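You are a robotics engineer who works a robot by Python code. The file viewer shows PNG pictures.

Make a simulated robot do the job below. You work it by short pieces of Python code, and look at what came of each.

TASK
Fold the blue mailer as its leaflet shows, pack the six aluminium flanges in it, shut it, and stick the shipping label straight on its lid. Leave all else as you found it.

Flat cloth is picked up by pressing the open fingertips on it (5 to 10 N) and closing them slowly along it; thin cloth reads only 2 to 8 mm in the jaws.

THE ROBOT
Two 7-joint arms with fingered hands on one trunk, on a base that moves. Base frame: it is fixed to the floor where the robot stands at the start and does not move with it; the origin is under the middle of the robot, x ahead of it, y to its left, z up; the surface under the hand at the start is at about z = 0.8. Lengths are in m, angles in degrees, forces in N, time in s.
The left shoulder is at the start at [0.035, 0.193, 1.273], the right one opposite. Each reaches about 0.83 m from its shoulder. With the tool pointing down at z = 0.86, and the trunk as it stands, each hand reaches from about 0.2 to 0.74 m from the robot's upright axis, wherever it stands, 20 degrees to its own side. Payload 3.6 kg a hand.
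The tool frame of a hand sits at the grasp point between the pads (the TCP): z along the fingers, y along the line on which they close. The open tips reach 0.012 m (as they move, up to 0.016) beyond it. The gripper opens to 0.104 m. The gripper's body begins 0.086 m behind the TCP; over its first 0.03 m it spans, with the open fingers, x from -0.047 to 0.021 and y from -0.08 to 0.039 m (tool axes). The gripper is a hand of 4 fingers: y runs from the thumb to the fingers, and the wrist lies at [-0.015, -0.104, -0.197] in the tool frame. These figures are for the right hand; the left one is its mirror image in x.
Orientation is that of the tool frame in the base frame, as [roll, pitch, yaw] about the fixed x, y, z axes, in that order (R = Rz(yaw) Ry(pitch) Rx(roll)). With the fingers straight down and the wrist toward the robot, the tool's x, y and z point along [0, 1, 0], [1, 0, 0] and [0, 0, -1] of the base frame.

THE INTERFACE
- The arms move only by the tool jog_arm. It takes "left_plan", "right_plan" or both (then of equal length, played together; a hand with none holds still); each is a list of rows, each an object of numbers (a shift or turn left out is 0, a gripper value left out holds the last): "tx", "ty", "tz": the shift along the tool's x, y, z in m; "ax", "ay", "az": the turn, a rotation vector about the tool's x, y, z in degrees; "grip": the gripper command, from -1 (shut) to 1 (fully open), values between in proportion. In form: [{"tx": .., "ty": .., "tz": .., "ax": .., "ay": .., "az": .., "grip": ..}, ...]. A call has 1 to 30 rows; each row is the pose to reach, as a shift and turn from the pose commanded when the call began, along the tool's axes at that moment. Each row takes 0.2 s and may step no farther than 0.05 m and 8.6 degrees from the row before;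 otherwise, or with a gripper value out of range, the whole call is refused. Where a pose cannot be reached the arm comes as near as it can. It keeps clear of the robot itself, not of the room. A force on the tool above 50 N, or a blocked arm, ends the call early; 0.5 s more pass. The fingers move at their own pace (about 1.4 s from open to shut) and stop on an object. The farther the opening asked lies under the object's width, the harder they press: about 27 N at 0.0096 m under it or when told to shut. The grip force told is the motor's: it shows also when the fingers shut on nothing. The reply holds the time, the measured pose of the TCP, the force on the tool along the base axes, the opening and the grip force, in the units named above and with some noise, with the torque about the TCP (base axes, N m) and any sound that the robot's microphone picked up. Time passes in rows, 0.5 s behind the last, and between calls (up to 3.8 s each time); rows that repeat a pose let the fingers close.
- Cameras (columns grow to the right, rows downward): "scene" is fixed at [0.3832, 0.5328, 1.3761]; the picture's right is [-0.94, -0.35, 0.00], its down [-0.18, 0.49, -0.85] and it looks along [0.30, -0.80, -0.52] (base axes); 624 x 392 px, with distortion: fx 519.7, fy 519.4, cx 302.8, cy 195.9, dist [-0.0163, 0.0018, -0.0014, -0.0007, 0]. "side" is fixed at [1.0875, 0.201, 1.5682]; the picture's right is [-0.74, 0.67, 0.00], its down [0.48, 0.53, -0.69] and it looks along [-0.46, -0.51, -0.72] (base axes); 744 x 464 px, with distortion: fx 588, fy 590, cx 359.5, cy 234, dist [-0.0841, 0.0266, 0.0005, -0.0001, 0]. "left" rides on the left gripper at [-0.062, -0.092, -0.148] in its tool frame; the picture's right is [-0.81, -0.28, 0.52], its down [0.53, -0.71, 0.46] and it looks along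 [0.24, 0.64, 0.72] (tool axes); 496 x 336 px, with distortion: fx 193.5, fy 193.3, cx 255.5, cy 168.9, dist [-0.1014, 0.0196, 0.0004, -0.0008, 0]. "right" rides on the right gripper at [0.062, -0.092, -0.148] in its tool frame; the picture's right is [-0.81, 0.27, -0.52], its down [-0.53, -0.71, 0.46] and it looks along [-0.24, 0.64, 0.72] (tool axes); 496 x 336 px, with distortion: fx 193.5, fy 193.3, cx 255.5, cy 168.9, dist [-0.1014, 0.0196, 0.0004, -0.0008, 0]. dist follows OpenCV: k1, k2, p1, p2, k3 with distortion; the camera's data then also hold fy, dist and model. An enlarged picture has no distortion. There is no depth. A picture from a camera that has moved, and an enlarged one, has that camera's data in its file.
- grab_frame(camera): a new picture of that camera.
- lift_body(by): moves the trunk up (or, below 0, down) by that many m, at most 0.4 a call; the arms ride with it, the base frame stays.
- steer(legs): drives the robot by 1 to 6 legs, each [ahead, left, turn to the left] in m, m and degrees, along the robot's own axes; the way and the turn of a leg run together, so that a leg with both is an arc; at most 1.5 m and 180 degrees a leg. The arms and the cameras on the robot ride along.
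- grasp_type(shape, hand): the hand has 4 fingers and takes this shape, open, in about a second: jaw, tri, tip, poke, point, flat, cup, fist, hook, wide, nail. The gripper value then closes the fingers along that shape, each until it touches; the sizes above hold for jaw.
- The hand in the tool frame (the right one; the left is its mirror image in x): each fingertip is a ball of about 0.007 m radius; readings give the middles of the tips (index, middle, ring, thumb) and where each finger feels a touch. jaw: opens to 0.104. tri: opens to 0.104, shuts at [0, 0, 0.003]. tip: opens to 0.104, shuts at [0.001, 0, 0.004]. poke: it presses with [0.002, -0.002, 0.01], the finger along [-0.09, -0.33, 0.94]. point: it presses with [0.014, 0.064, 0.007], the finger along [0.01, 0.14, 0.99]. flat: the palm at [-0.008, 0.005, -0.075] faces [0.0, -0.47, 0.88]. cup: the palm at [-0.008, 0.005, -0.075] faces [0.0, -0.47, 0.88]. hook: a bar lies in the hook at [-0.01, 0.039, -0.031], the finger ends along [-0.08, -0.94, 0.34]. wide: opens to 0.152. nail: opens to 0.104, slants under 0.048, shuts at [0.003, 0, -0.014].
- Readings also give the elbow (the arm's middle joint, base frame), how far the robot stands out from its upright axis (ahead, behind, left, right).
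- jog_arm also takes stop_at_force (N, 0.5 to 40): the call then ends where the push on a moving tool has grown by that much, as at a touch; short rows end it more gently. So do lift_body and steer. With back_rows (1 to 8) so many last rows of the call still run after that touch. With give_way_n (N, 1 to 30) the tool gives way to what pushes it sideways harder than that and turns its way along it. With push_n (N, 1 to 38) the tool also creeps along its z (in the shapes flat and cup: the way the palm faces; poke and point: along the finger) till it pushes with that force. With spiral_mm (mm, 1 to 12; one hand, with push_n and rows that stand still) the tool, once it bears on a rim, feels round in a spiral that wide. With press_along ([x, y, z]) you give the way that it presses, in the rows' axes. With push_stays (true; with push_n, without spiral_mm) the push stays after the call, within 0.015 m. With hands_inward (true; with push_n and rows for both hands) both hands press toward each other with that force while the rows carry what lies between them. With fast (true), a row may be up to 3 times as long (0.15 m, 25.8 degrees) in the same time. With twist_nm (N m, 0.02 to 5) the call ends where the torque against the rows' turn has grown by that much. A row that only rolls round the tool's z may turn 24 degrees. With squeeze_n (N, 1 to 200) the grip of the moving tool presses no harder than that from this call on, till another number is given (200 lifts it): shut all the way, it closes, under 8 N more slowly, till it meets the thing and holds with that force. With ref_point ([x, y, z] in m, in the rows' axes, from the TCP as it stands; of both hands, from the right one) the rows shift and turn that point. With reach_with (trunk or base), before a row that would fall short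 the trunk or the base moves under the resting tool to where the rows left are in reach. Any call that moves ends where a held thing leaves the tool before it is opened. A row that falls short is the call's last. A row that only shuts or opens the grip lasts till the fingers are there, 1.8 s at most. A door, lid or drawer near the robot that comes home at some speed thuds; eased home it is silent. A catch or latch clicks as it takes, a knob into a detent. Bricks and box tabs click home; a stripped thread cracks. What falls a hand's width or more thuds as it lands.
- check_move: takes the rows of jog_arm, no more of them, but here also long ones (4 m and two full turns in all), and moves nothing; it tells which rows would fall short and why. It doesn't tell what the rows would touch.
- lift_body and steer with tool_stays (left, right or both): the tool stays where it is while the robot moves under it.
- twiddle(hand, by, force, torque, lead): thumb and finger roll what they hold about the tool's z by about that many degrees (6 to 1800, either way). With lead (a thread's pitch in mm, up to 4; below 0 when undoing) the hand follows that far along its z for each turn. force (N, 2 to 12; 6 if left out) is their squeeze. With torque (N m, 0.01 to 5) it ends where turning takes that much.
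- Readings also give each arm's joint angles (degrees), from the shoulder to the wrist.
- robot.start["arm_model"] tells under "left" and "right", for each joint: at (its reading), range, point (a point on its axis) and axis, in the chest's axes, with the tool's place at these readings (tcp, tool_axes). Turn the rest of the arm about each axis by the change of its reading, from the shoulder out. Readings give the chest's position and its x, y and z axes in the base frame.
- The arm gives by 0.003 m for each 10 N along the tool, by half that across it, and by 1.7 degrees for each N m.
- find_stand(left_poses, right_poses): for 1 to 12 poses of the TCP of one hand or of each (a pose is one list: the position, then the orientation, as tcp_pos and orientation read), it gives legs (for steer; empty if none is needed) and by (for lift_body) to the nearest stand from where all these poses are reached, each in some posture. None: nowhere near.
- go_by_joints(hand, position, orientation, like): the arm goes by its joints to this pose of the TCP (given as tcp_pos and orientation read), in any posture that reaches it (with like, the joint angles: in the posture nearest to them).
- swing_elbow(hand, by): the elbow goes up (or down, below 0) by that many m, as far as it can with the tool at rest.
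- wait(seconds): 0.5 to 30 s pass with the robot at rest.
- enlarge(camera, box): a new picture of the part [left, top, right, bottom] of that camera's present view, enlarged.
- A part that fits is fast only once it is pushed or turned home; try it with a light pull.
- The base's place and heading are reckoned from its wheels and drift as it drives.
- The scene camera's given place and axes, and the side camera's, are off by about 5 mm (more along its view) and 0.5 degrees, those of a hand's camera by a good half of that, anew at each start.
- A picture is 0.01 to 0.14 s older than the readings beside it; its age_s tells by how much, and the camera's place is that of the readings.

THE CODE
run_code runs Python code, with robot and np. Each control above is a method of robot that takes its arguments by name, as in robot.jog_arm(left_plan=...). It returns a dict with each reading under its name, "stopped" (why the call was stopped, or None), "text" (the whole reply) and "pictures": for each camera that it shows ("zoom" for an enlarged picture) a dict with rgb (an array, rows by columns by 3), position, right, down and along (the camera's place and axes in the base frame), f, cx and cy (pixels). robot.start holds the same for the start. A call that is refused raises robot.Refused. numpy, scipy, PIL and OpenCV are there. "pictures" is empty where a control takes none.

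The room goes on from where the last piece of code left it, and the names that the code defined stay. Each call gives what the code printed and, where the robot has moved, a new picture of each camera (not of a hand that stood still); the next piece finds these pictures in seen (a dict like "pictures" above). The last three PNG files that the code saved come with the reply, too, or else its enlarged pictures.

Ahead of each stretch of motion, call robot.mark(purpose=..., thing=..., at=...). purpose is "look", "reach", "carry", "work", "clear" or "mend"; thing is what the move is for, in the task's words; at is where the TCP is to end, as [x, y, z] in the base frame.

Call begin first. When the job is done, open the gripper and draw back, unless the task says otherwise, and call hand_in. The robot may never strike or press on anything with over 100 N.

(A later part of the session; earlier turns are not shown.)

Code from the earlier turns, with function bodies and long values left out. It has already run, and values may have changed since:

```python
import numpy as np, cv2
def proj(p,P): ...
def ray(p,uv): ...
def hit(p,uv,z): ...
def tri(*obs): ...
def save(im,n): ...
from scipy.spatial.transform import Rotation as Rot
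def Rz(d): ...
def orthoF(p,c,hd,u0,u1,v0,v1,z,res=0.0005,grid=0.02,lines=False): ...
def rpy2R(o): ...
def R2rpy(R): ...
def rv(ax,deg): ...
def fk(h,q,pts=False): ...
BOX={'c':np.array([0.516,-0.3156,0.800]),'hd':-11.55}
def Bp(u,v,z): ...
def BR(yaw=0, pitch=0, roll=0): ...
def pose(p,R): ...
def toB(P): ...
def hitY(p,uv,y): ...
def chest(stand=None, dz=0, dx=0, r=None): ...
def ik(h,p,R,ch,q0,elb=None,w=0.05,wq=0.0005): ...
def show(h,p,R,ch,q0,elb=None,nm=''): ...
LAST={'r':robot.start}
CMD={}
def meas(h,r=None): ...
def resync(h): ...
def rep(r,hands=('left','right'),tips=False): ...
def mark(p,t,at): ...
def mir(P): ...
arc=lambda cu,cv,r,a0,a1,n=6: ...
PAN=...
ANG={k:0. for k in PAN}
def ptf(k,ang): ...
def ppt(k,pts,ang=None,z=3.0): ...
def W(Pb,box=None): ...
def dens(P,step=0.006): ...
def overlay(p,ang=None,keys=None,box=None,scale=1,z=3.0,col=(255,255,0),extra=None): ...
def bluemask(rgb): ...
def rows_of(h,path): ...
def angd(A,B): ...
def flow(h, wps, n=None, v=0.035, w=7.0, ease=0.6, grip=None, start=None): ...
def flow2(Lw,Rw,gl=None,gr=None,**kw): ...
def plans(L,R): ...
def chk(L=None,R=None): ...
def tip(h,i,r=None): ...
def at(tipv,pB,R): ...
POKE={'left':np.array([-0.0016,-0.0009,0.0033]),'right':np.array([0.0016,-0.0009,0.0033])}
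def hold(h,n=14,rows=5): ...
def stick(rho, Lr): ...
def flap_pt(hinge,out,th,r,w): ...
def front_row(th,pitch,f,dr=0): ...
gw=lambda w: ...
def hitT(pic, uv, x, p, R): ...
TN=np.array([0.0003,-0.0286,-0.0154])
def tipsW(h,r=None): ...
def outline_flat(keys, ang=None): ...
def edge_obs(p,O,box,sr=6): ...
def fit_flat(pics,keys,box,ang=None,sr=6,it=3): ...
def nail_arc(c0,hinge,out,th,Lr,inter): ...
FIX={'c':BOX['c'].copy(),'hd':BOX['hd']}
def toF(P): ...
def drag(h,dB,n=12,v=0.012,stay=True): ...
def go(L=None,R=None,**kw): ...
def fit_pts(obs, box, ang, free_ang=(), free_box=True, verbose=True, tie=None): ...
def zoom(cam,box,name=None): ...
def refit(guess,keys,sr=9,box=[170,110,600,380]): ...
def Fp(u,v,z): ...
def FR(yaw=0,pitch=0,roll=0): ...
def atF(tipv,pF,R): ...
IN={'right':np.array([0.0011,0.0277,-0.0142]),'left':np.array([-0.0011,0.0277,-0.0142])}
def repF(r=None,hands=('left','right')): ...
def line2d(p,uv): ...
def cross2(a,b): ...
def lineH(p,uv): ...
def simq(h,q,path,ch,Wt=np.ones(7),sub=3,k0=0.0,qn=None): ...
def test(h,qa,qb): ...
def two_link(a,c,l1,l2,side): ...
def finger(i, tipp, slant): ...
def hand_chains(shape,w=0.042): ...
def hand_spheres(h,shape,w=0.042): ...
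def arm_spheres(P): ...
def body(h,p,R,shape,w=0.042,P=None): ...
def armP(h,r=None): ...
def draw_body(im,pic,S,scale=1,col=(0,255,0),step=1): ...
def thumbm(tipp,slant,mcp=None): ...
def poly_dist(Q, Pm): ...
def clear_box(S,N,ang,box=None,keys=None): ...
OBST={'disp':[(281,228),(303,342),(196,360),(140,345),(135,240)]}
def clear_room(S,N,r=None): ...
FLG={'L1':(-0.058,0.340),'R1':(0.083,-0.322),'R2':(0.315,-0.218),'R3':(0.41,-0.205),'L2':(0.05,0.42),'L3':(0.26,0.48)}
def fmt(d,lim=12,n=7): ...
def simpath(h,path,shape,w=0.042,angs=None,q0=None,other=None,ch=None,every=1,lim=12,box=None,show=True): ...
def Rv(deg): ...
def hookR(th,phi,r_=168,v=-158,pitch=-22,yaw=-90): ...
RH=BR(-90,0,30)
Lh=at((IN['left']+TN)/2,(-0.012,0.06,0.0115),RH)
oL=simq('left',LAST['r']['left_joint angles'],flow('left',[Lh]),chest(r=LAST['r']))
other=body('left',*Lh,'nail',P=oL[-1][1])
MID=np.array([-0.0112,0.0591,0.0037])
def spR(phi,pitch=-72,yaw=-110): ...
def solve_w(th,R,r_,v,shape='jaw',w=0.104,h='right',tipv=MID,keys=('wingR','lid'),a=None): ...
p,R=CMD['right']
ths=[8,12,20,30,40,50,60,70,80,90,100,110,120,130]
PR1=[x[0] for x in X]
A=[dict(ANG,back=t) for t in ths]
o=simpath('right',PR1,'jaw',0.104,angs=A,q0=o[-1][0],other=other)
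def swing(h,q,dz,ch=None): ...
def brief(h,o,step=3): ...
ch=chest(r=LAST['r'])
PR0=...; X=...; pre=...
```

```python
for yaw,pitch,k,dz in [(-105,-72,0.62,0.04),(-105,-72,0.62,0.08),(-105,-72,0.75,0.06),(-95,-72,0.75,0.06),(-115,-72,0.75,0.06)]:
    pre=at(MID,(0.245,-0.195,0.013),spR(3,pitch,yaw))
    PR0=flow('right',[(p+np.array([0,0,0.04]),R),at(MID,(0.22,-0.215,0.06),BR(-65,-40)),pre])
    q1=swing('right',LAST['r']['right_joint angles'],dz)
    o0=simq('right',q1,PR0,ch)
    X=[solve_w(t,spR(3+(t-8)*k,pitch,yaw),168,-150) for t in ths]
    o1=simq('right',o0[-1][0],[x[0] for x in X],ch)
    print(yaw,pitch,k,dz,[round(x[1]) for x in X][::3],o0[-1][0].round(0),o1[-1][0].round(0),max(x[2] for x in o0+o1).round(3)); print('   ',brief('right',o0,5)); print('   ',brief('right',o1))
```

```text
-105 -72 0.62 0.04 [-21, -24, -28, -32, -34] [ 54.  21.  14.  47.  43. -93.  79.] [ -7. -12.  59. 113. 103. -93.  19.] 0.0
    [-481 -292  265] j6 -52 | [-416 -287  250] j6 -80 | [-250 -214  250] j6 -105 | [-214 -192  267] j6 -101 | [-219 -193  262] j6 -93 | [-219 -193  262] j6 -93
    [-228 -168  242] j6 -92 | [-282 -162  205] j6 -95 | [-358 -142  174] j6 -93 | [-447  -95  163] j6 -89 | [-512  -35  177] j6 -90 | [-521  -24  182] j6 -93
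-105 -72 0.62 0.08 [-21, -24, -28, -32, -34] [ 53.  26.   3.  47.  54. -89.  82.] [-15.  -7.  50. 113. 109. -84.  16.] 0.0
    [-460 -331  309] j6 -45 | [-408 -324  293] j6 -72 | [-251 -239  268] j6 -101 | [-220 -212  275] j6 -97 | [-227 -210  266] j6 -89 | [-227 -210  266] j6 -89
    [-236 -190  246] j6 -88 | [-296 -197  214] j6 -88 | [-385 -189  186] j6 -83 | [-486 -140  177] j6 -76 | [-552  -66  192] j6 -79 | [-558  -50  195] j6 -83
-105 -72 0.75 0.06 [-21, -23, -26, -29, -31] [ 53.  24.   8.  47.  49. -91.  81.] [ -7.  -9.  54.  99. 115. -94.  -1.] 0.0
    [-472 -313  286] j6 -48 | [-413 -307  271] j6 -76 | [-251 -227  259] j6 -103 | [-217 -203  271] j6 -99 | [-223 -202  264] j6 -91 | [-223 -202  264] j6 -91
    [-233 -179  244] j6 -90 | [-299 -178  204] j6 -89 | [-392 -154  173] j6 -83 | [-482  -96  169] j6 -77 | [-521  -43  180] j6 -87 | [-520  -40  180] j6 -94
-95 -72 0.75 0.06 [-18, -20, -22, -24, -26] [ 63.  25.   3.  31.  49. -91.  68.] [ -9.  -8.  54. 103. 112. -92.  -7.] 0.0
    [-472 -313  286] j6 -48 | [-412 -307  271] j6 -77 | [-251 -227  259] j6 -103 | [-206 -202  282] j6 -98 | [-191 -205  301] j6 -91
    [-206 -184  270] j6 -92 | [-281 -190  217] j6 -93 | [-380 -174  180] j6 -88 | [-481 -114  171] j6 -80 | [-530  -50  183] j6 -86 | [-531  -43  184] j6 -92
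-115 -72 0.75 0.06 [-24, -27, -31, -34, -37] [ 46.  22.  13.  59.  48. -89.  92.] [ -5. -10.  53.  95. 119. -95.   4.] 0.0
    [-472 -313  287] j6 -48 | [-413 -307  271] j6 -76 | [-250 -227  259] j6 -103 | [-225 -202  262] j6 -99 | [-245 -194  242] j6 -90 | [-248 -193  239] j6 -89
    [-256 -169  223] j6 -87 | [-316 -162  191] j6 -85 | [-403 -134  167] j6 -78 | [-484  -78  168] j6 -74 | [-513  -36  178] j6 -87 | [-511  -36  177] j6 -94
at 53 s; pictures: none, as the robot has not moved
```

```python
NM={'left':np.array([-0.002,-0.0008,-0.0144]),'right':np.array([0.0007,-0.0005,-0.0148])}
for yaw,pitch,roll,uv in [(-90,0,30,(-0.015,0.07)),(-70,0,30,(-0.015,0.07)),(-90,0,40,(-0.015,0.07)),(-60,15,25,(-0.005,0.06)),(-45,20,15,(0.0,0.05)),(-70,15,30,(-0.01,0.06))]:
    RH=BR(yaw,pitch,roll); Lh=at(NM['left'],(*uv,0.0115),RH); S,N=body('left',*Lh,'nail'); dz=min(toB(S[:,:3])[:,2]-S[:,3])-0.003; Lh=(Lh[0]-np.array([0,0,dz]),RH)
    low=N[np.argmin(toB(S[:,:3])[:,2]-S[:,3])]
    oL=simq('left',LAST['r']['left_joint angles'],flow('left',[Lh]),ch); other=body('left',*Lh,'nail',P=oL[-1][1])
    print(yaw,pitch,roll,low,oL[-1][0].round(0),toF(oL[-1][1][3]).round(3),toF(oL[-1][1][5]).round(3))
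    for t,l in ((115,10),(125,12)): print('    ',t,fmt(clear_box(*other,dict(ANG,back=t,lid=l),keys=['back','lid','tuck','wingL','beL']),30,4))
```

```text
-90 0 30 index2 [ 52.  34. -99. 118.  -6. -48.  12.] [-0.241  0.462  0.249] [-0.248  0.182  0.177]
     115 wingL/wrist:12 wingL/flange:18 lid/flange:24 lid/wrist:24
     125 wingL/wrist:-27 wingL/flange:-20 lid/flange:-6 lid/wrist:-5
-70 0 30 index2 [ 44.  28. -94. 117. -17. -66.  25.] [-0.269  0.436  0.217] [-0.279  0.15   0.177]
     115 lid/palm:24 lid/ring0:27
     125 wingL/wrist:-10 lid/wrist:-9 wingL/flange:-7 tuck/wrist:-6
-90 0 40 index2 [  48.   33. -101.  117.  -22.  -50.   15.] [-0.258  0.461  0.236] [-0.276  0.182  0.161]
     115 
     125 wingL/wrist:-1 wingL/flange:2 lid/wrist:11 lid/flange:11
-60 15 25 thumb3 [ 37.  30. -90. 115. -33. -57.  43.] [-0.301  0.447  0.207] [-0.288  0.163  0.156]
     115 lid/palm:12 lid/ring0:13 back/ring1:17 back/ring0:17
     125 lid/palm:-12 lid/ring0:-10 wingL/wrist:2 wingL/flange:3
-45 20 15 thumb2 [ 32.  28. -85. 114. -37. -59.  56.] [-0.319  0.434  0.195] [-0.291  0.149  0.154]
     115 lid/palm:2 lid/ring0:2 lid/index1:4 lid/index0:4
     125 lid/palm:-14 lid/middle0:-10 lid/ring0:-10 lid/index1:-9
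-70 15 30 thumb2 [ 38.  33. -92. 115. -35. -50.  39.] [-0.297  0.459  0.215] [-0.288  0.177  0.15 ]
     115 lid/palm:21 lid/ring0:23 lid/ring1:25 back/ring1:26
     125 lid/palm:-4 lid/ring0:-1 wingL/wrist:7 wingL/flange:8
at 53 s; pictures: none, as the robot has not moved
```

```python
def on_board(h,R,u,v,gap=0.0,shape='nail',w=0.042,ref=None,z0=0.003):
    # pose whose lowest point lies at (u,v), gap above the board
    p,_=at(NM[h] if ref is None else ref,(u,v,0.05),R); S,N=body(h,p,R,shape,w); Q=toB(S[:,:3]); z=(Q[:,2]-S[:,3]).min()
    return (p+np.array([0,0,z0+gap-z]),R)
mark('clear','blue mailer',CMD['right'][0]+np.array([0,0,0.035]))
up=lambda h,d,b=(0,0,0): (CMD[h][0]+np.array([0,0,d])+Rz(BOX['hd'])@np.array(b,float),CMD[h][1])
L,R_=flow2([up('left',0.035,(0.004,0,0))],[up('right',0.04,(0.004,0,0))],v=0.02)
r=go(L,R_,quiet=True)
mark('reach','blue mailer (lid wing)',at(MID,(0.245,-0.195,0.013),spR(3,-72,-108))[0])
r=robot.grasp_type(shape='jaw',hand='right'); LAST['r']=r
r=robot.swing_elbow(hand='right',by=0.045); LAST['r']=r; print(toF(r['right_elbow']),r['stands out'])
RT=BR(-85,0,25)
Lw=[on_board('left',BR(-55,0,12),-0.02,0.12,0.04),on_board('left',RT,-0.069,0.07,0.008)]
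pre=at(MID,(0.245,-0.197,0.016),spR(3,-72,-108))
Rw=[at(MID,(0.22,-0.215,0.06),BR(-65,-40)),pre]
L,R_=flow2(Lw,Rw); print(len(L))
simpath('right',R_,'jaw',0.104,every=3); simpath('left',L,'nail',every=4); chk(L,R_)
```

```text
[-0.4825 -0.2937  0.2634] [0.429, 0.26, 0.47, 0.494]
20
0 [ -3  46   4 116  35 -61  19] e0 elb [-466 -292  258] 
3 [ 14  41  -3 112  33 -79  32] e0 elb [-400 -273  234] 
6 [ 34  33  -8  99  30 -97  45] e0 elb [-313 -237  228] 
9 [  49   25   -9   80   27 -107   59] e0 elb [-241 -201  247] 
12 [  55   21   -1   65   30 -106   69] e0 elb [-215 -186  261] 
15 [  54   20   10   57   35 -101   76] e0 elb [-215 -184  259] 
18 [ 53  19  17  52  39 -96  81] e0 elb [-222 -184  254] 
19 [ 53  19  19  51  39 -95  81] e0 elb [-224 -184  252] table/middle2:8 table/ring2:9 table/index2:10
0 [ 33  45 -61 127   4 -80  69] e0 elb [-319  518  247] 
4 [ 35  44 -67 129   1 -77  59] e0 elb [-312  512  244] 
8 [ 38  42 -76 130   0 -72  45] e0 elb [-299  501  240] 
12 [ 43  38 -85 130  -1 -67  30] e0 elb [-282  485  237] 
16 [ 44  35 -93 127  -6 -61  19] e0 elb [-276  470  230] 
19 [ 45  34 -97 124  -8 -57  14] e0 elb [-273  463  227] base/index2:8 base/thumb3:10 front/thumb3:11 front/index2:12
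CHECK: every row is in reach
left fingertips at the last pose, as now bent (base frame): [[0.31, -0.23, 0.817], [0.308, -0.196, 0.852], [0.319, -0.194, 0.867], [0.315, -0.172, 0.819]]
right fingertips at the last pose, as now bent (base frame): [[0.589, -0.526, 0.817], [0.574, -0.517, 0.816], [0.557, -0.513, 0.816], [0.595, -0.491, 0.93]]
at 56 s; pictures: scene, right, left, side
```

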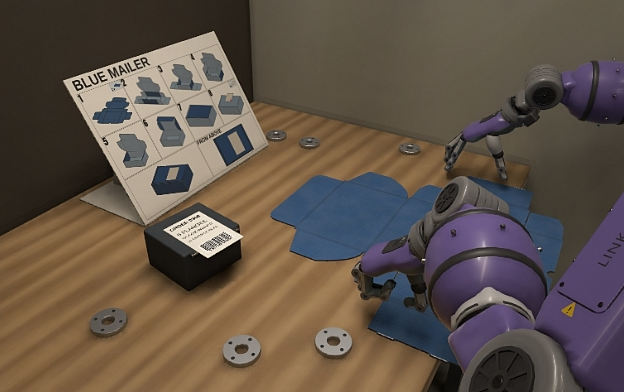

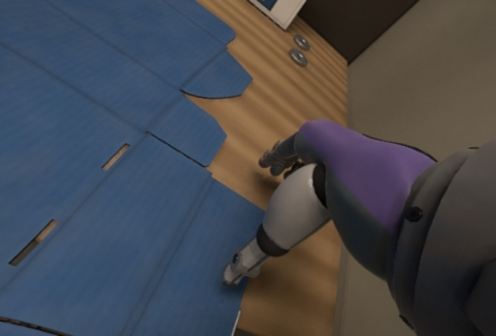

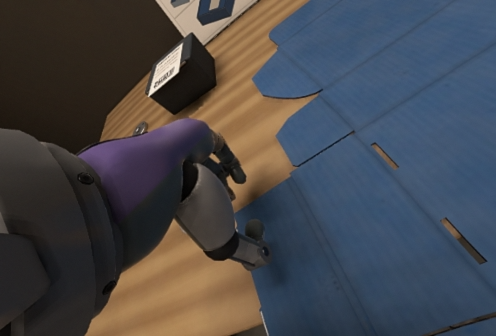

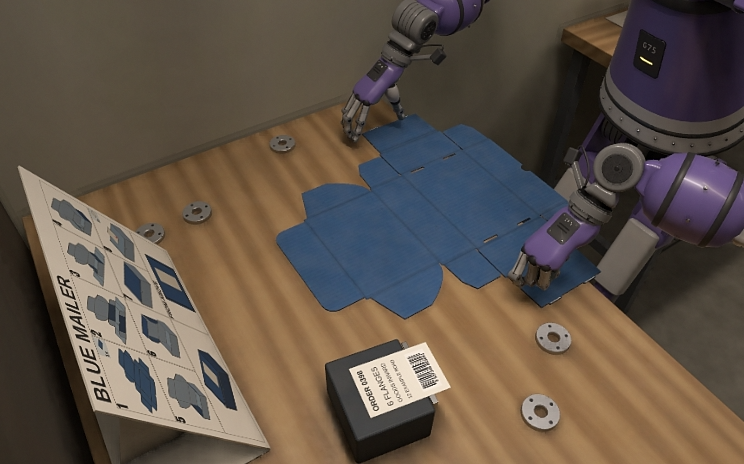

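```python
r=go(L,R_)
mark('work','blue mailer (tip it over the table edge)',CMD['left'][0]-np.array([0,0,0.015]))
p,R=CMD['left']
r=go(L=[(p-np.array([0,0,d]),R) for d in (0.005,0.008,0.010,0.012,0.0135,0.0145,0.0145,0.0145)])
zoom('side',[250,100,560,340],'o1.png'); zoom('scene',[260,130,540,290],'o2.png');
```

```text
t 60.1 stopped: None
  left tcpB [-63.5  70.2   4.5] F [ 0.  -0.1 -0.4] w 0.042 ff 0.0 elbowB [-0.119  0.454  0.227] q [ 44  34 -97 125  -8 -57  14]
    tipsB [[-66.7, 40.6, 15.4], [-75.0, 72.9, 51.2], [-64.8, 76.7, 65.6], [-73.4, 98.6, 17.6]]
  right tcpB [ 255.6 -184.    72.7] F [ 1.5  0.4 -0.6] w 0.1034 ff 0.1 elbowB [-0.071 -0.194  0.25 ] q [ 52  19  19  52  39 -95  82]
    tipsB [[259.9, -200.0, 15.7], [243.1, -193.7, 14.9], [226.6, -192.9, 14.5], [259.3, -164.1, 128.6]]
   | left joints allow a turn about the tool's z of: [210.0, -30.0]
   | right joints allow a turn about the tool's z of: [20.0, -110.0]
t 61.8 stopped: None
  left tcpB [-62.4  70.1  -6.4] F [ 1.3 -0.1  4.3] w 0.0425 ff 0.1 elbowB [-0.124  0.455  0.228] q [ 43  34 -97 122 -10 -54  15]
    tipsB [[-65.6, 41.1, 5.6], [-73.9, 72.9, 40.3], [-63.7, 76.8, 54.6], [-72.5, 98.5, 6.6]]
   | left_mean force: [1.13, -0.44, 3.93]
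   | left_touch: [[-0.0047, 0.0249, -0.0055], -, -, -]
   | right_mean force: [0.27, 0.04, 0.24]
   | left joints allow a turn about the tool's z of: [210.0, -30.0]
at 62 s; pictures: scene, right, left, side, o1.png, o2.png
```

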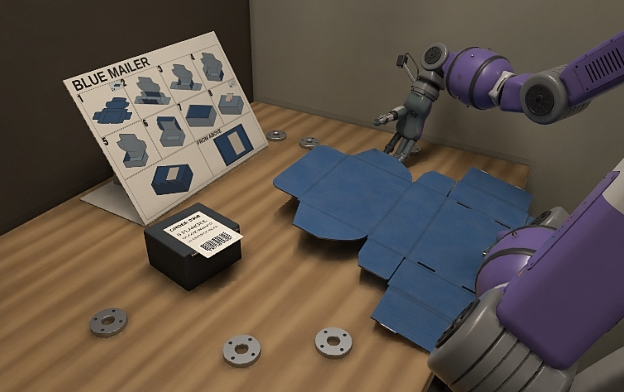

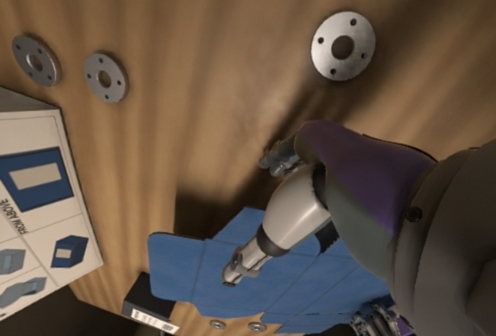

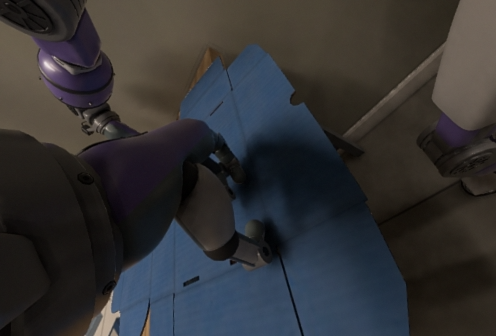

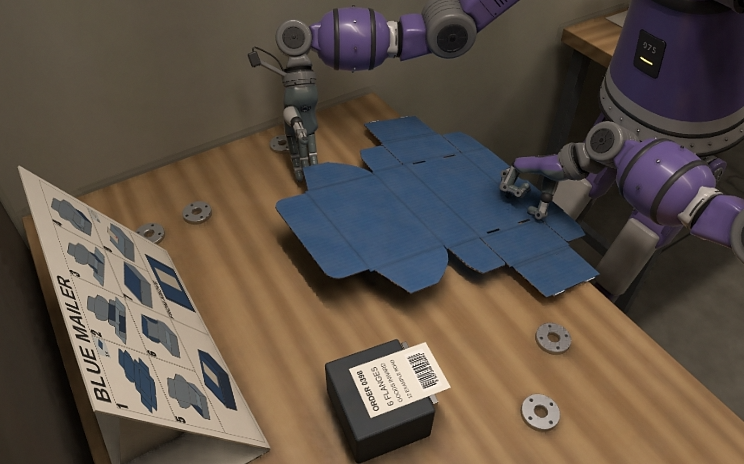

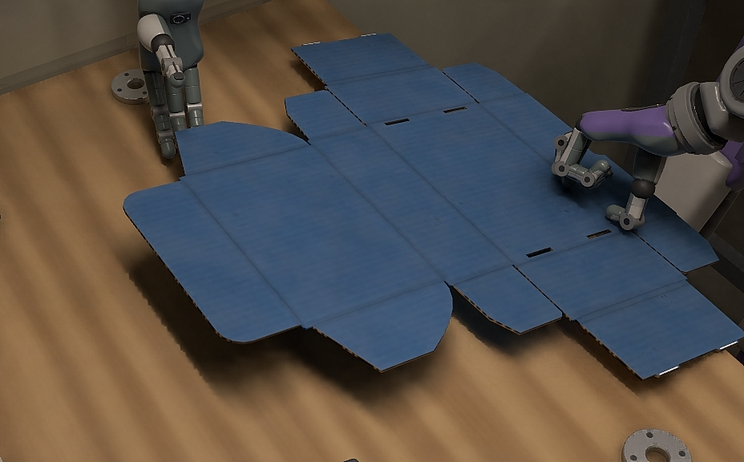

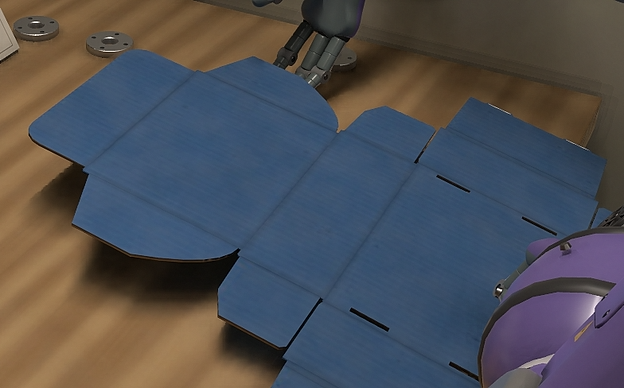

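```python
Za=zoom('side',[250,100,560,340]); Zb=zoom('scene',[260,130,540,290])
for nm,a_,b_ in [('wingL 273,174',(383,370),(72,224)),('wingL 220,174',(441,346),(125,254)),('lid 302,107',(302,327),(83,170)),('hinge 153,110',(447,282),(239,250)),('base 78,118',(514,266),(321,298)),('wingR 273,-174',(175,132),(253,57)),('lid 302,-107',(181,180),(196,72)),('hinge 153,-110',(311,142),(339,132)),('base 78,-118',(364,126),(416,163)),('inR 71,-274',(292,48),(470,97)),('inR -71,-274',(387,33),(606,159))]:
    X,e=tri((Za,a_),(Zb,b_)); print(nm,(toB(X)*1000).round(1),np.round(e[0]*1000,1))
print(proj(Zb,tipsW('right')))
```

```text
wingL 273,174 [265.3 175.7  68.1] 1.0
wingL 220,174 [212.1 182.3  65.8] 1.9
lid 302,107 [297.  106.4  71. ] 0.8
hinge 153,110 [150.1 113.2  46.9] 0.9
base 78,118 [ 77.8 120.6  33.3] 0.9
wingR 273,-174 [ 265.6 -171.    66.7] 0.4
lid 302,-107 [ 295.7 -102.5   71.5] 0.9
hinge 153,-110 [ 148.8 -107.1   46.5] 0.3
base 78,-118 [  77.1 -116.6   29.7] 0.3
inR 71,-274 [  68.7 -268.3   30.9] 0.3
inR -71,-274 [ -67.4 -273.2   -2.3] 0.4
[[265.8951  91.7981]
 [278.5926  98.8664]
 [293.2656 103.3148]
 [260.4832   3.5446]]
at 62 s; pictures: 147_zoom.png, 148_zoom.png
```

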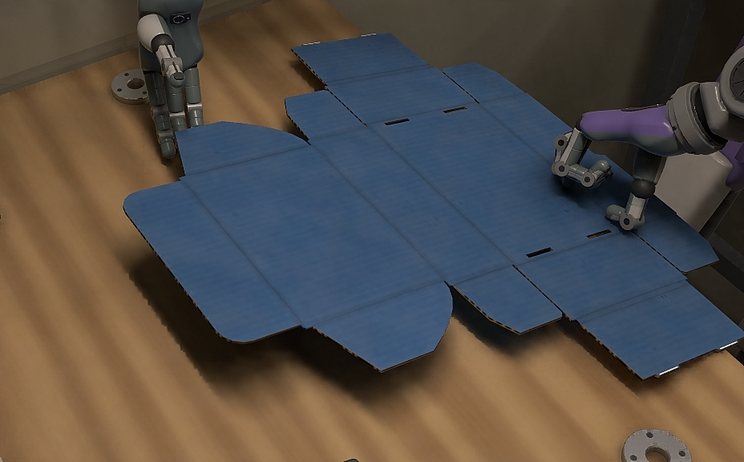

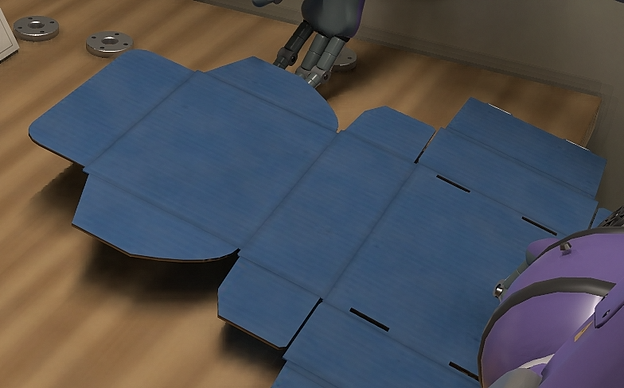

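```python
def back_pose(t,r_=166):
    pitch=-80+max(0,t-40)*0.12; 
    return solve_w(t,spR(8+(t-17)*0.68,pitch,-108),r_,-135)
ths=[17,22,28,36,44,52,60,68,76,84,92,100,108,116,124]
X=[back_pose(t) for t in ths]; print([round(x[1]) for x in X])
P0=flow('right',[at(MID,(0.243,-0.160,0.022),spR(6,-78,-108)),X[0][0]],v=0.018)
o=simpath('right',P0,'jaw',0.104,angs=dict(ANG,back=20))
RH=BR(-80,4,40); Lh=on_board('left',RH,-0.02,0.072)
oL=simq('left',LAST['r']['left_joint angles'],flow('left',[Lh]),ch); other=body('left',*Lh,'nail',P=oL[-1][1])
o=simpath('right',[x[0] for x in X],'jaw',0.104,angs=[dict(ANG,back=t) for t in ths],q0=o[-1][0],other=other,lim=8)
chk(R=P0+flow('right',[x[0] for x in X[1:]],start=X[0][0],ease=0))
print((toB(Lh[0]+Lh[1]@IN['left'])*1000).round(0),(toB(Lh[0]+Lh[1]@TN)*1000).round(0))
```

```text
[-24, -25, -26, -28, -30, -33, -35, -37, -39, -40, -42, -43, -44, -46, -47]
0 [ 51  18  21  54  41 -95  81] e0 elb [-230 -178  244] table/ring2:10 table/middle2:10 table/index2:12
1 [ 48  16  22  58  43 -96  81] e0 elb [-239 -168  232] 
2 [ 46  14  23  62  44 -96  81] e0 elb [-247 -157  223] wingR/ring1:12
3 [ 45  12  24  64  45 -95  81] e0 elb [-251 -150  217] wingR/ring0:4 wingR/ring1:6 wingR/middle0:8 wingR/middle1:12
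0 [ 45  12  24  64  45 -95  81] e0 elb [-251 -150  217] wingR/ring1:0 wingR/ring0:0 wingR/middle0:3 wingR/middle1:4
1 [ 42  11  25  70  47 -96  81] e0 elb [-262 -146  209] wingR/ring1:-0 wingR/ring0:0 wingR/middle0:3 wingR/middle1:5
2 [ 39  10  27  77  48 -97  80] e0 elb [-275 -141  201] wingR/ring1:-0 wingR/ring0:-0 wingR/middle0:4 wingR/middle1:5
3 [ 36   9  29  84  51 -97  79] e0 elb [-292 -134  191] wingR/ring1:-0 wingR/ring0:-0 wingR/middle0:5 wingR/middle1:6
4 [ 32   8  31  92  54 -97  77] e0 elb [-309 -127  182] wingR/ring0:-1 wingR/ring1:0 wingR/middle0:5 wingR/middle1:8
5 [ 28   6  34  98  56 -97  75] e0 elb [-328 -118  174] wingR/ring0:-1 wingR/ring1:0 wingR/middle0:6
6 [ 25   4  36 105  59 -96  73] e0 elb [-347 -108  168] wingR/ring0:-1 wingR/ring1:-0 wingR/middle0:6
7 [ 21   2  39 110  62 -95  70] e0 elb [-367  -96  163] wingR/ring0:-2 wingR/ring1:-0 wingR/middle0:6
8 [ 17  -1  42 115  66 -94  65] e0 elb [-389  -83  159] wingR/ring0:-2 wingR/ring1:0 wingR/middle0:6
9 [ 13  -4  45 118  70 -93  60] e0 elb [-410  -69  158] wingR/ring0:-2 wingR/ring1:0 wingR/middle0:7
10 [ 10  -7  48 121  75 -92  54] e0 elb [-431  -53  159] wingR/ring0:-2 wingR/ring1:-0 wingR/middle0:7
11 [  6 -10  51 122  81 -91  47] e0 elb [-450  -36  161] wingR/ring0:-3 wingR/ring1:-0 wingR/middle0:7
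12 [  3 -13  54 121  87 -91  39] e0 elb [-467  -19  166] wingR/ring0:-3 wingR/ring1:0 wingR/middle0:7
13 [  1 -16  57 119  93 -92  31] e0 elb [-481   -5  171] wingR/ring0:-3 wingR/ring1:0 wingR/middle0:7
14 [ -1 -18  60 116  98 -94  22] e0 elb [-490    6  176] wingR/ring0:-3 wingR/ring1:-0 wingR/middle0:7
CHECK: every row is in reach
right fingertips at the last pose, as now bent (base frame): [[0.367, -0.424, 0.981], [0.366, -0.418, 0.966], [0.362, -0.415, 0.949], [0.266, -0.366, 1.006]]
[-14.  44.  13.] [-24. 100.  10.]
at 62 s; pictures: scene, side
```

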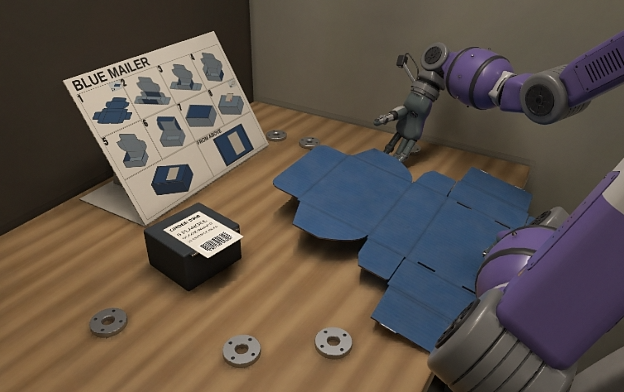

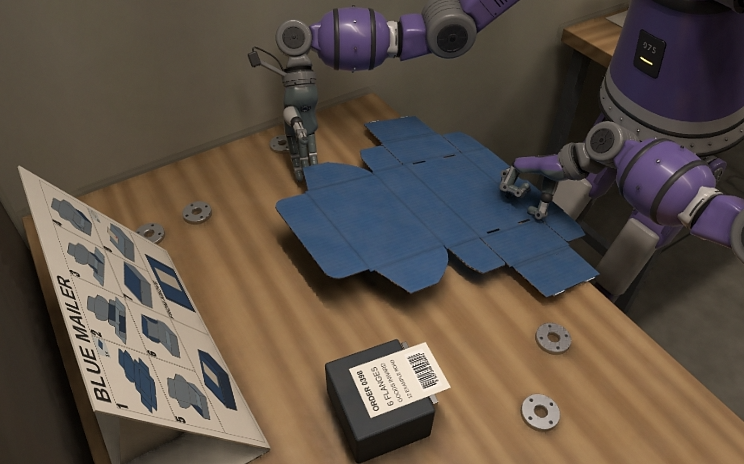

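```python
mark('reach','blue mailer (under the lid wing)',P0[-1][0])
r=go(R=P0)
RH=BR(-50,22); hp=at(POKE['left'],(0.012,0.005,0.0115),RH)
mark('reach','blue mailer (hold the base)',hp[0])
resync('left')
r=go(L=flow('left',[at(POKE['left'],(-0.05,0.05,0.012),BR(-78,5,18)),at(POKE['left'],(-0.01,0.02,0.05),BR(-60,16,5))],v=0.02))
r=robot.grasp_type(shape='poke',hand='left'); LAST['r']=r; resync('left')
Lp=flow('left',[at(POKE['left'],(0.012,0.005,0.03),RH)],v=0.02)
oL=simpath('left',Lp+[hp],'poke',angs=dict(ANG,back=112,lid=8),lim=25)
zoom('side',[250,100,560,340],'o1.png'); zoom('scene',[260,130,540,290],'o2.png');
```

```text
t 63.1 stopped: None
  right tcpB [ 242.5 -131.6   85.9] F [0.4 0.9 0.5] w 0.1034 ff 0.1 elbowB [-0.096 -0.159  0.214] q [ 44  12  24  66  45 -96  82]
    tipsB [[254.5, -140.4, 28.4], [237.8, -134.2, 26.2], [221.5, -133.5, 23.8], [238.6, -118.8, 143.8]]
   | left_touch: [[-0.0043, 0.0246, -0.0061], -, -, -]
   | right joints allow a turn about the tool's z of: [30.0, -110.0]
   (resync right )
t 64.8 stopped: None
  left tcpB [-8.1 21.3 51.7] F [ 0.8  0.3 -0.3] w 0.0421 ff 0.1 elbowB [-0.127  0.443  0.213] q [ 40  31 -81 122  -3 -50  34]
    tipsB [[3.0, -0.5, 73.6], [-11.8, 37.7, 96.9], [-1.8, 49.7, 105.8], [-26.4, 47.8, 58.4]]
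   | right_touch: [[0.0074, 0.0348, -0.0345], -, -, -]
   | left joints allow a turn about the tool's z of: [70.0, -50.0]
0 [ 36  29 -78 119  -8 -46  39] e0 elb [-299  443  205] lid/palm:-14 lid/ring0:-10 lid/middle0:-5 lid/ring1:-5 lid/middle1:4 wingL/flange:7 wingL/wrist:7
1 [ 32  28 -74 115 -14 -42  43] e0 elb [-316  434  195] lid/palm:-14 lid/middle0:-10 lid/ring0:-9 lid/ring1:-9 back/ring1:-2 back/ring0:-2 lid/middle1:-2
2 [ 31  27 -74 111 -16 -39  44] e0 elb [-322  431  192] lid/palm:-11 lid/ring0:-10 back/ring0:-3 back/ring1:-2 lid/middle0:-0 base/index2:1 lid/ring1:3
at 66 s; pictures: scene, right, left, side, o1.png, o2.png
```

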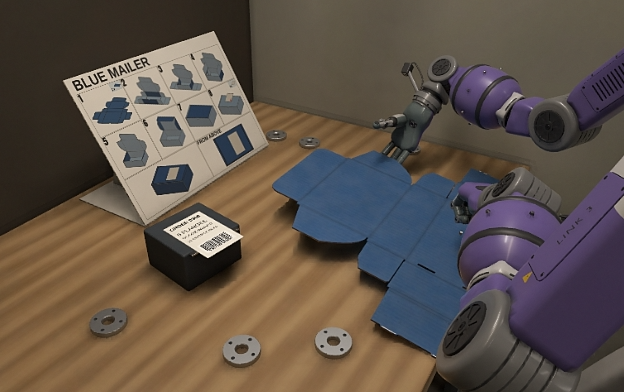

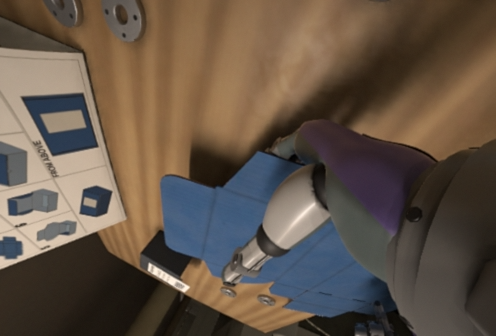

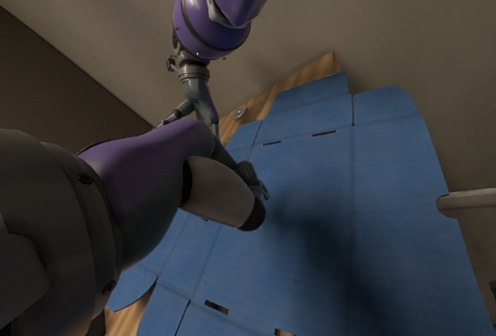

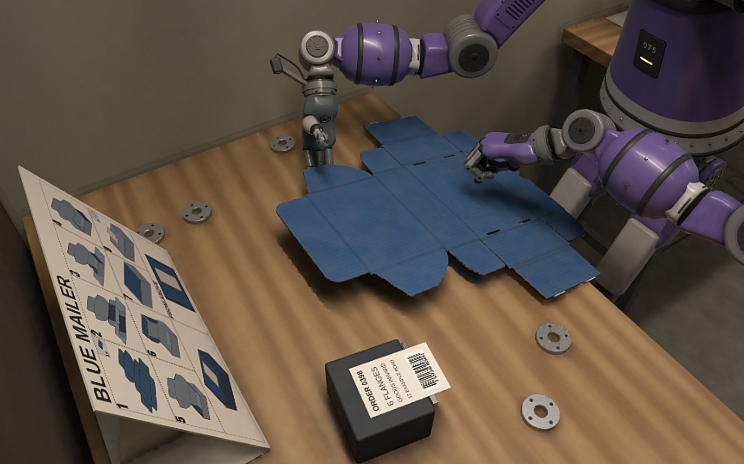

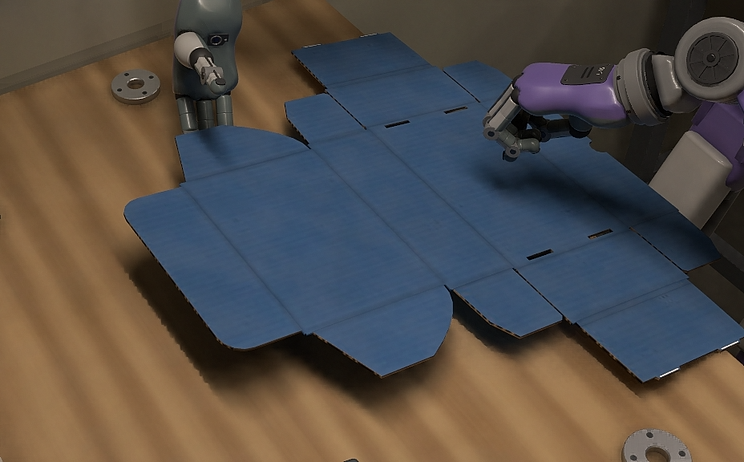

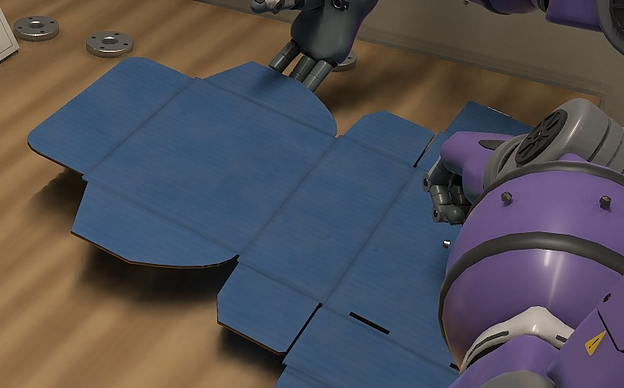

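```python
for yaw,pitch,roll,u in [(-50,22,15,0.004),(-45,28,12,0.004),(-55,22,22,0.004),(-40,30,10,0.0)]:
    RH=BR(yaw,pitch,roll); hp=at(POKE['left'],(u,0.005,0.0115),RH)
    Lp=flow('left',[at(POKE['left'],(u,0.005,0.03),RH),hp],v=0.02)
    oL=simq('left',LAST['r']['left_joint angles'],Lp,ch); other=body('left',*hp,'poke',P=oL[-1][1])
    print(yaw,pitch,roll,oL[-1][0].round(0),toF(oL[-1][1][3]).round(3),toF(oL[-1][1][5]).round(3),robot.check_move(**plans(Lp,None))['text'].split('\n')[0])
    for t,l in ((0,0),(105,8),(115,8)): print('    ',t,fmt(clear_box(*other,dict(ANG,back=t,lid=l)),30,4))
```

```text
-50 22 15 [ 26.  22. -78. 111. -36. -52.  46.] [-0.345  0.404  0.178] [-0.289  0.121  0.156] every row is in reach
     0 base/index2:1 base/index1:22
     105 base/index2:1 lid/ring1:22 lid/ring0:22 back/ring1:22
     115 base/index2:1 lid/palm:3 lid/ring0:4 lid/ring1:8
-45 28 12 [ 20.  21. -74. 109. -48. -46.  55.] [-0.376  0.404  0.173] [-0.301  0.126  0.139] every row is in reach
     0 base/index2:1 base/index1:22
     105 base/index2:1 base/index1:22 lid/ring1:24 lid/ring0:24
     115 base/index2:1 lid/ring0:8 lid/palm:9 lid/ring1:10
-55 22 22 [ 26.  21. -80. 110. -41. -53.  43.] [-0.343  0.401  0.178] [-0.298  0.117  0.151] every row is in reach
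     0 base/index2:1 base/index1:22
     105 base/index2:1 base/index1:22 lid/ring1:26 lid/ring0:26
     115 base/index2:1 lid/palm:10 lid/ring0:10 lid/ring1:11
-40 30 10 [ 16.  20. -72. 107. -54. -47.  61.] [-0.392  0.397  0.171] [-0.314  0.121  0.133] every row is in reach
     0 base/index2:1 base/index1:22
     105 base/index2:1 base/index1:22 lid/ring1:28 lid/ring0:28
     115 base/index2:1 lid/ring1:14 lid/ring0:14 lid/palm:15
at 66 s; pictures: scene, side
```

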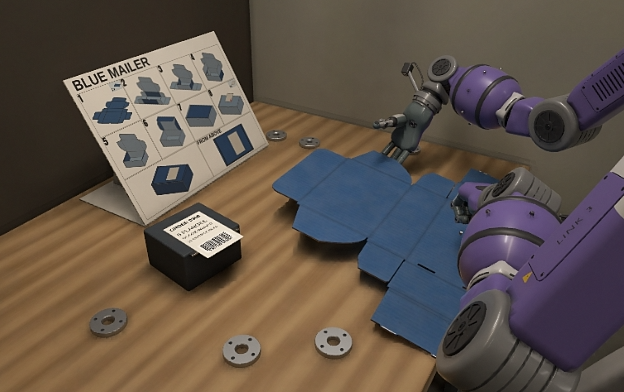

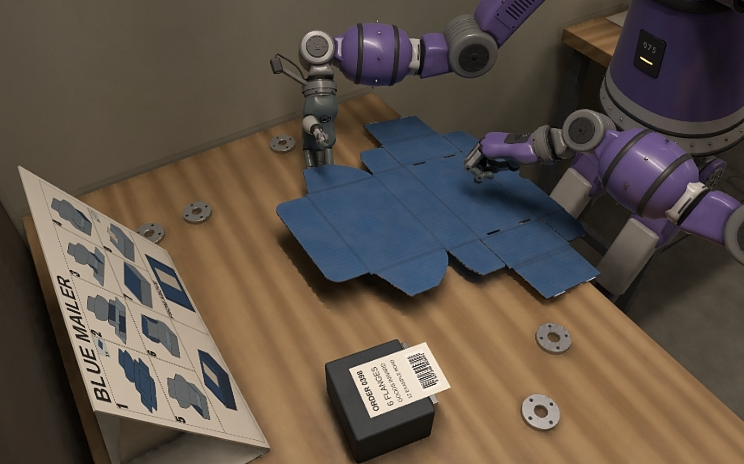

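```python
RH=BR(-45,28,12)
Lp=flow('left',[at(POKE['left'],(0.004,0.005,0.028),RH)],v=0.02)+[at(POKE['left'],(0.004,0.005,z),RH) for z in (0.021,0.016,0.012,0.010)]
mark('work','blue mailer (hold the base down)',Lp[-1][0])
r=go(L=Lp); rep(r,['right'],True)
r=hold('left',24,rows=3); rep(r,['right'],True)
Za=zoom('side',[250,100,610,360]); 
b,n,e=fit_flat([Za],['front','feL','feR','sideL','sideR','inL','inR'],BOX,ANG); print(toF(b['c']),b['hd']-FIX['hd'],n,e)
save(overlay(Za,dict(ANG,back=17),box=b,scale=1.5),'o1.png')
```

```text
t 68.5 stopped: None
  left tcpB [ 3.9  7.4 14.4] F [0.9 1.9 4.9] w 0.0 ff 0.0 elbowB [-0.218  0.394  0.17 ] q [ 20  21 -74 109 -48 -46  55]
    tipsB [[4.1, 5.0, 11.8], [-15.7, 24.9, 54.8], [-10.7, 40.3, 62.7], [-21.4, 11.9, 46.5]]
   | left_touch: [[-0.0034, -0.0004, 0.009], -, -, -]
   | right_touch: [[0.0069, 0.0375, -0.0323], -, -, -]
   | left joints allow a turn about the tool's z of: [120.0, -10.0]
t 68.5 stopped: None
  right tcpB [ 244.4 -132.3   86.5] F [ 0.5 -1.1 -0.1] w 0.1007 ff 0.0 elbowB [-0.096 -0.157  0.211] q [ 44  12  24  66  45 -96  82]
    tipsB [[255.3, -137.5, 36.9], [239.5, -134.7, 26.8], [223.2, -134.0, 24.4], [240.5, -119.6, 144.5]]
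   | left_touch: [[-0.0034, -0.0004, 0.009], -, -, -]
   | right_touch: [[0.0069, 0.0375, -0.0323], -, -, -]
   | left joints allow a turn about the tool's z of: [120.0, -10.0]
t 69.6 stopped: None
  left tcpB [3.3 6.9 9.5] F [-1.2  6.9 21. ] w 0.0 ff 0.1 elbowB [-0.224  0.393  0.171] q [ 19  21 -73 107 -50 -45  57]
    tipsB [[3.9, 4.3, 7.4], [-16.6, 24.8, 49.5], [-11.6, 40.2, 57.4], [-22.2, 11.7, 41.4]]
   | left_mean force: [0.4, 4.83, 15.33]
   | left_touch: [[-0.0036, 0.0025, 0.0079], -, -, -]
   | right_mean force: [-0.2, -0.51, -1.45]
   | right_touch: [[0.0073, 0.0371, -0.0312], -, -, -]
   | left joints allow a turn about the tool's z of: [120.0, -20.0]
t 69.6 stopped: None
  right tcpB [ 243.6 -132.    86.6] F [ 0.1 -1.2 -1.3] w 0.1008 ff 0.0 elbowB [-0.096 -0.157  0.211] q [ 44  12  24  65  45 -96  81]
    tipsB [[254.4, -138.1, 38.7], [238.8, -134.5, 26.9], [222.5, -133.7, 24.5], [239.7, -119.4, 144.6]]
   | left_mean force: [0.4, 4.83, 15.33]
   | left_touch: [[-0.0036, 0.0025, 0.0079], -, -, -]
   | right_mean force: [-0.2, -0.51, -1.45]
   | right_touch: [[0.0073, 0.0371, -0.0312], -, -, -]
   | left joints allow a turn about the tool's z of: [120.0, -20.0]
[-0.1586  0.0095  0.    ] 0.6736175532407689 82 0.4843006191407624
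at 70 s; pictures: scene, left, side, o1.png
```

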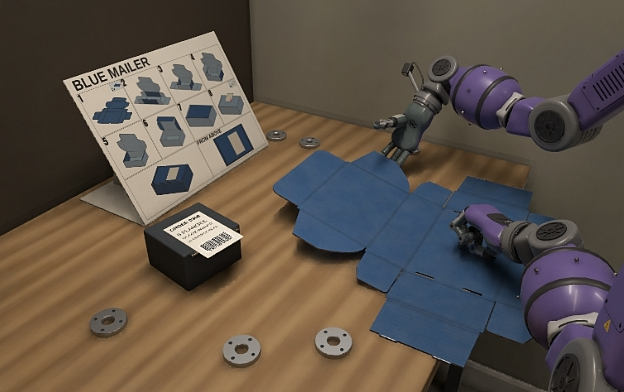

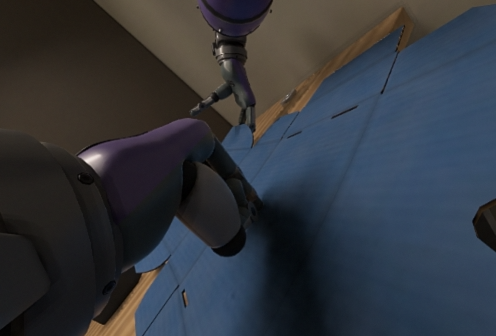

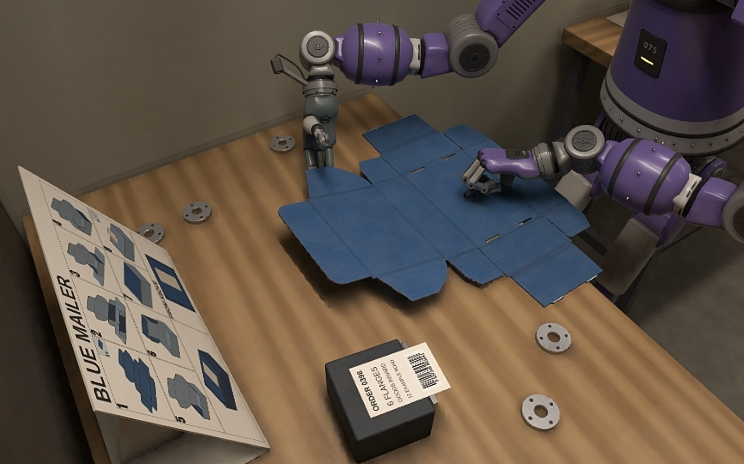

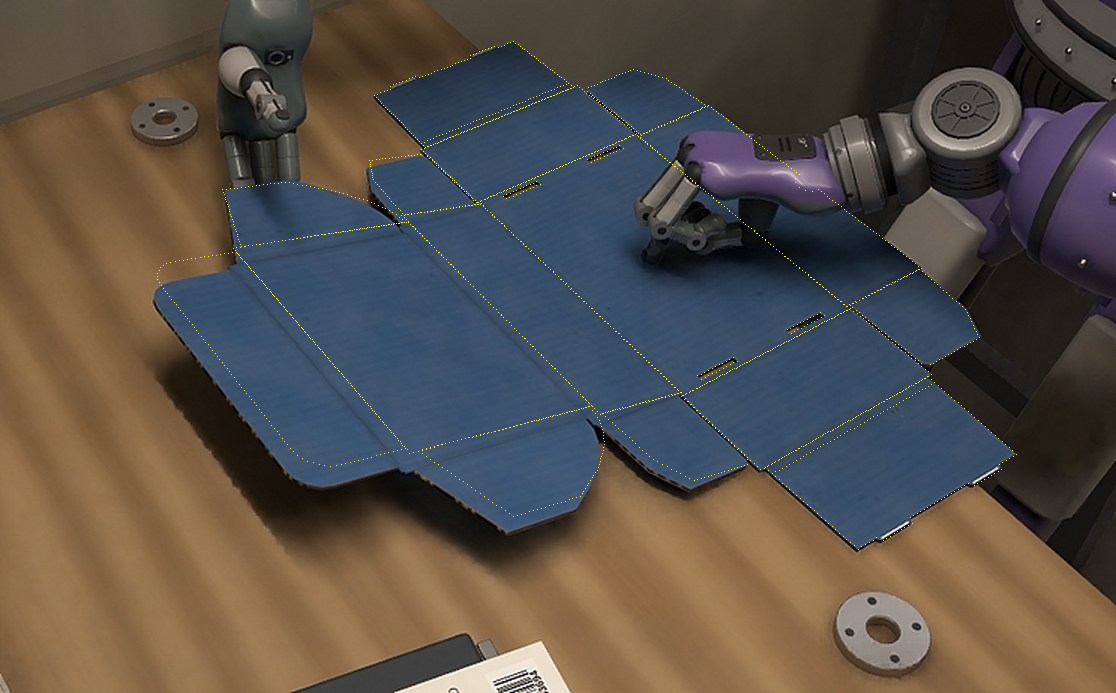

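```python
BOX.update(b)
ths=[22,28,35,42,49,56]
P=[back_pose(t)[0] for t in ths]; P=P+[P[-1]]*2
mark('work','blue mailer (raise the back wall)',P[-1][0])
r=go(R=P); rep(r,['left'],True)
Za=zoom('side',[250,60,610,340]); Zb=zoom('scene',[290,60,560,300])
save(overlay(Za,dict(ANG,back=50),scale=1.5),'o1.png'); save(overlay(Zb,dict(ANG,back=50),scale=1.5),'o2.png')
```

```text
t 71.9 stopped: None
  right tcpB [ 177.1 -130.7  176.8] F [ 2.1 -1.7 -1.4] w 0.0992 ff 0.1 elbowB [-0.205 -0.161  0.176] q [ 22  13  27 101  66 -87  78]
    tipsB [[209.1, -138.6, 137.6], [199.3, -134.4, 121.2], [186.3, -134.1, 111.3], [148.0, -116.8, 226.7]]
   | left_mean force: [-2.38, 9.52, 22.83]
   | left_touch: [[-0.0039, 0.0044, 0.0109], -, -, -]
   | right_mean force: [0.37, -1.39, -1.46]
   | right_touch: [-, -, [-0.0324, 0.0486, -0.0408], -]
   | right joints allow a turn about the tool's z of: [100.0, -140.0]
t 71.9 stopped: None
  left tcpB [4.2 4.7 9.5] F [-3.8  9.  22.3] w 0.0 ff 0.0 elbowB [-0.218  0.395  0.171] q [ 19  21 -73 107 -50 -45  57]
    tipsB [[6.4, 1.0, 6.8], [-15.6, 22.8, 49.5], [-10.4, 38.2, 57.4], [-21.3, 9.8, 41.4]]
   | left_mean force: [-2.38, 9.52, 22.83]
   | left_touch: [[-0.0039, 0.0044, 0.0109], -, -, -]
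   | right_mean force: [0.37, -1.39, -1.46]
   | right_touch: [-, -, [-0.0324, 0.0486, -0.0408], -]
   | right joints allow a turn about the tool's z of: [100.0, -140.0]
at 72 s; pictures: scene, right, side, o1.png, o2.png
```

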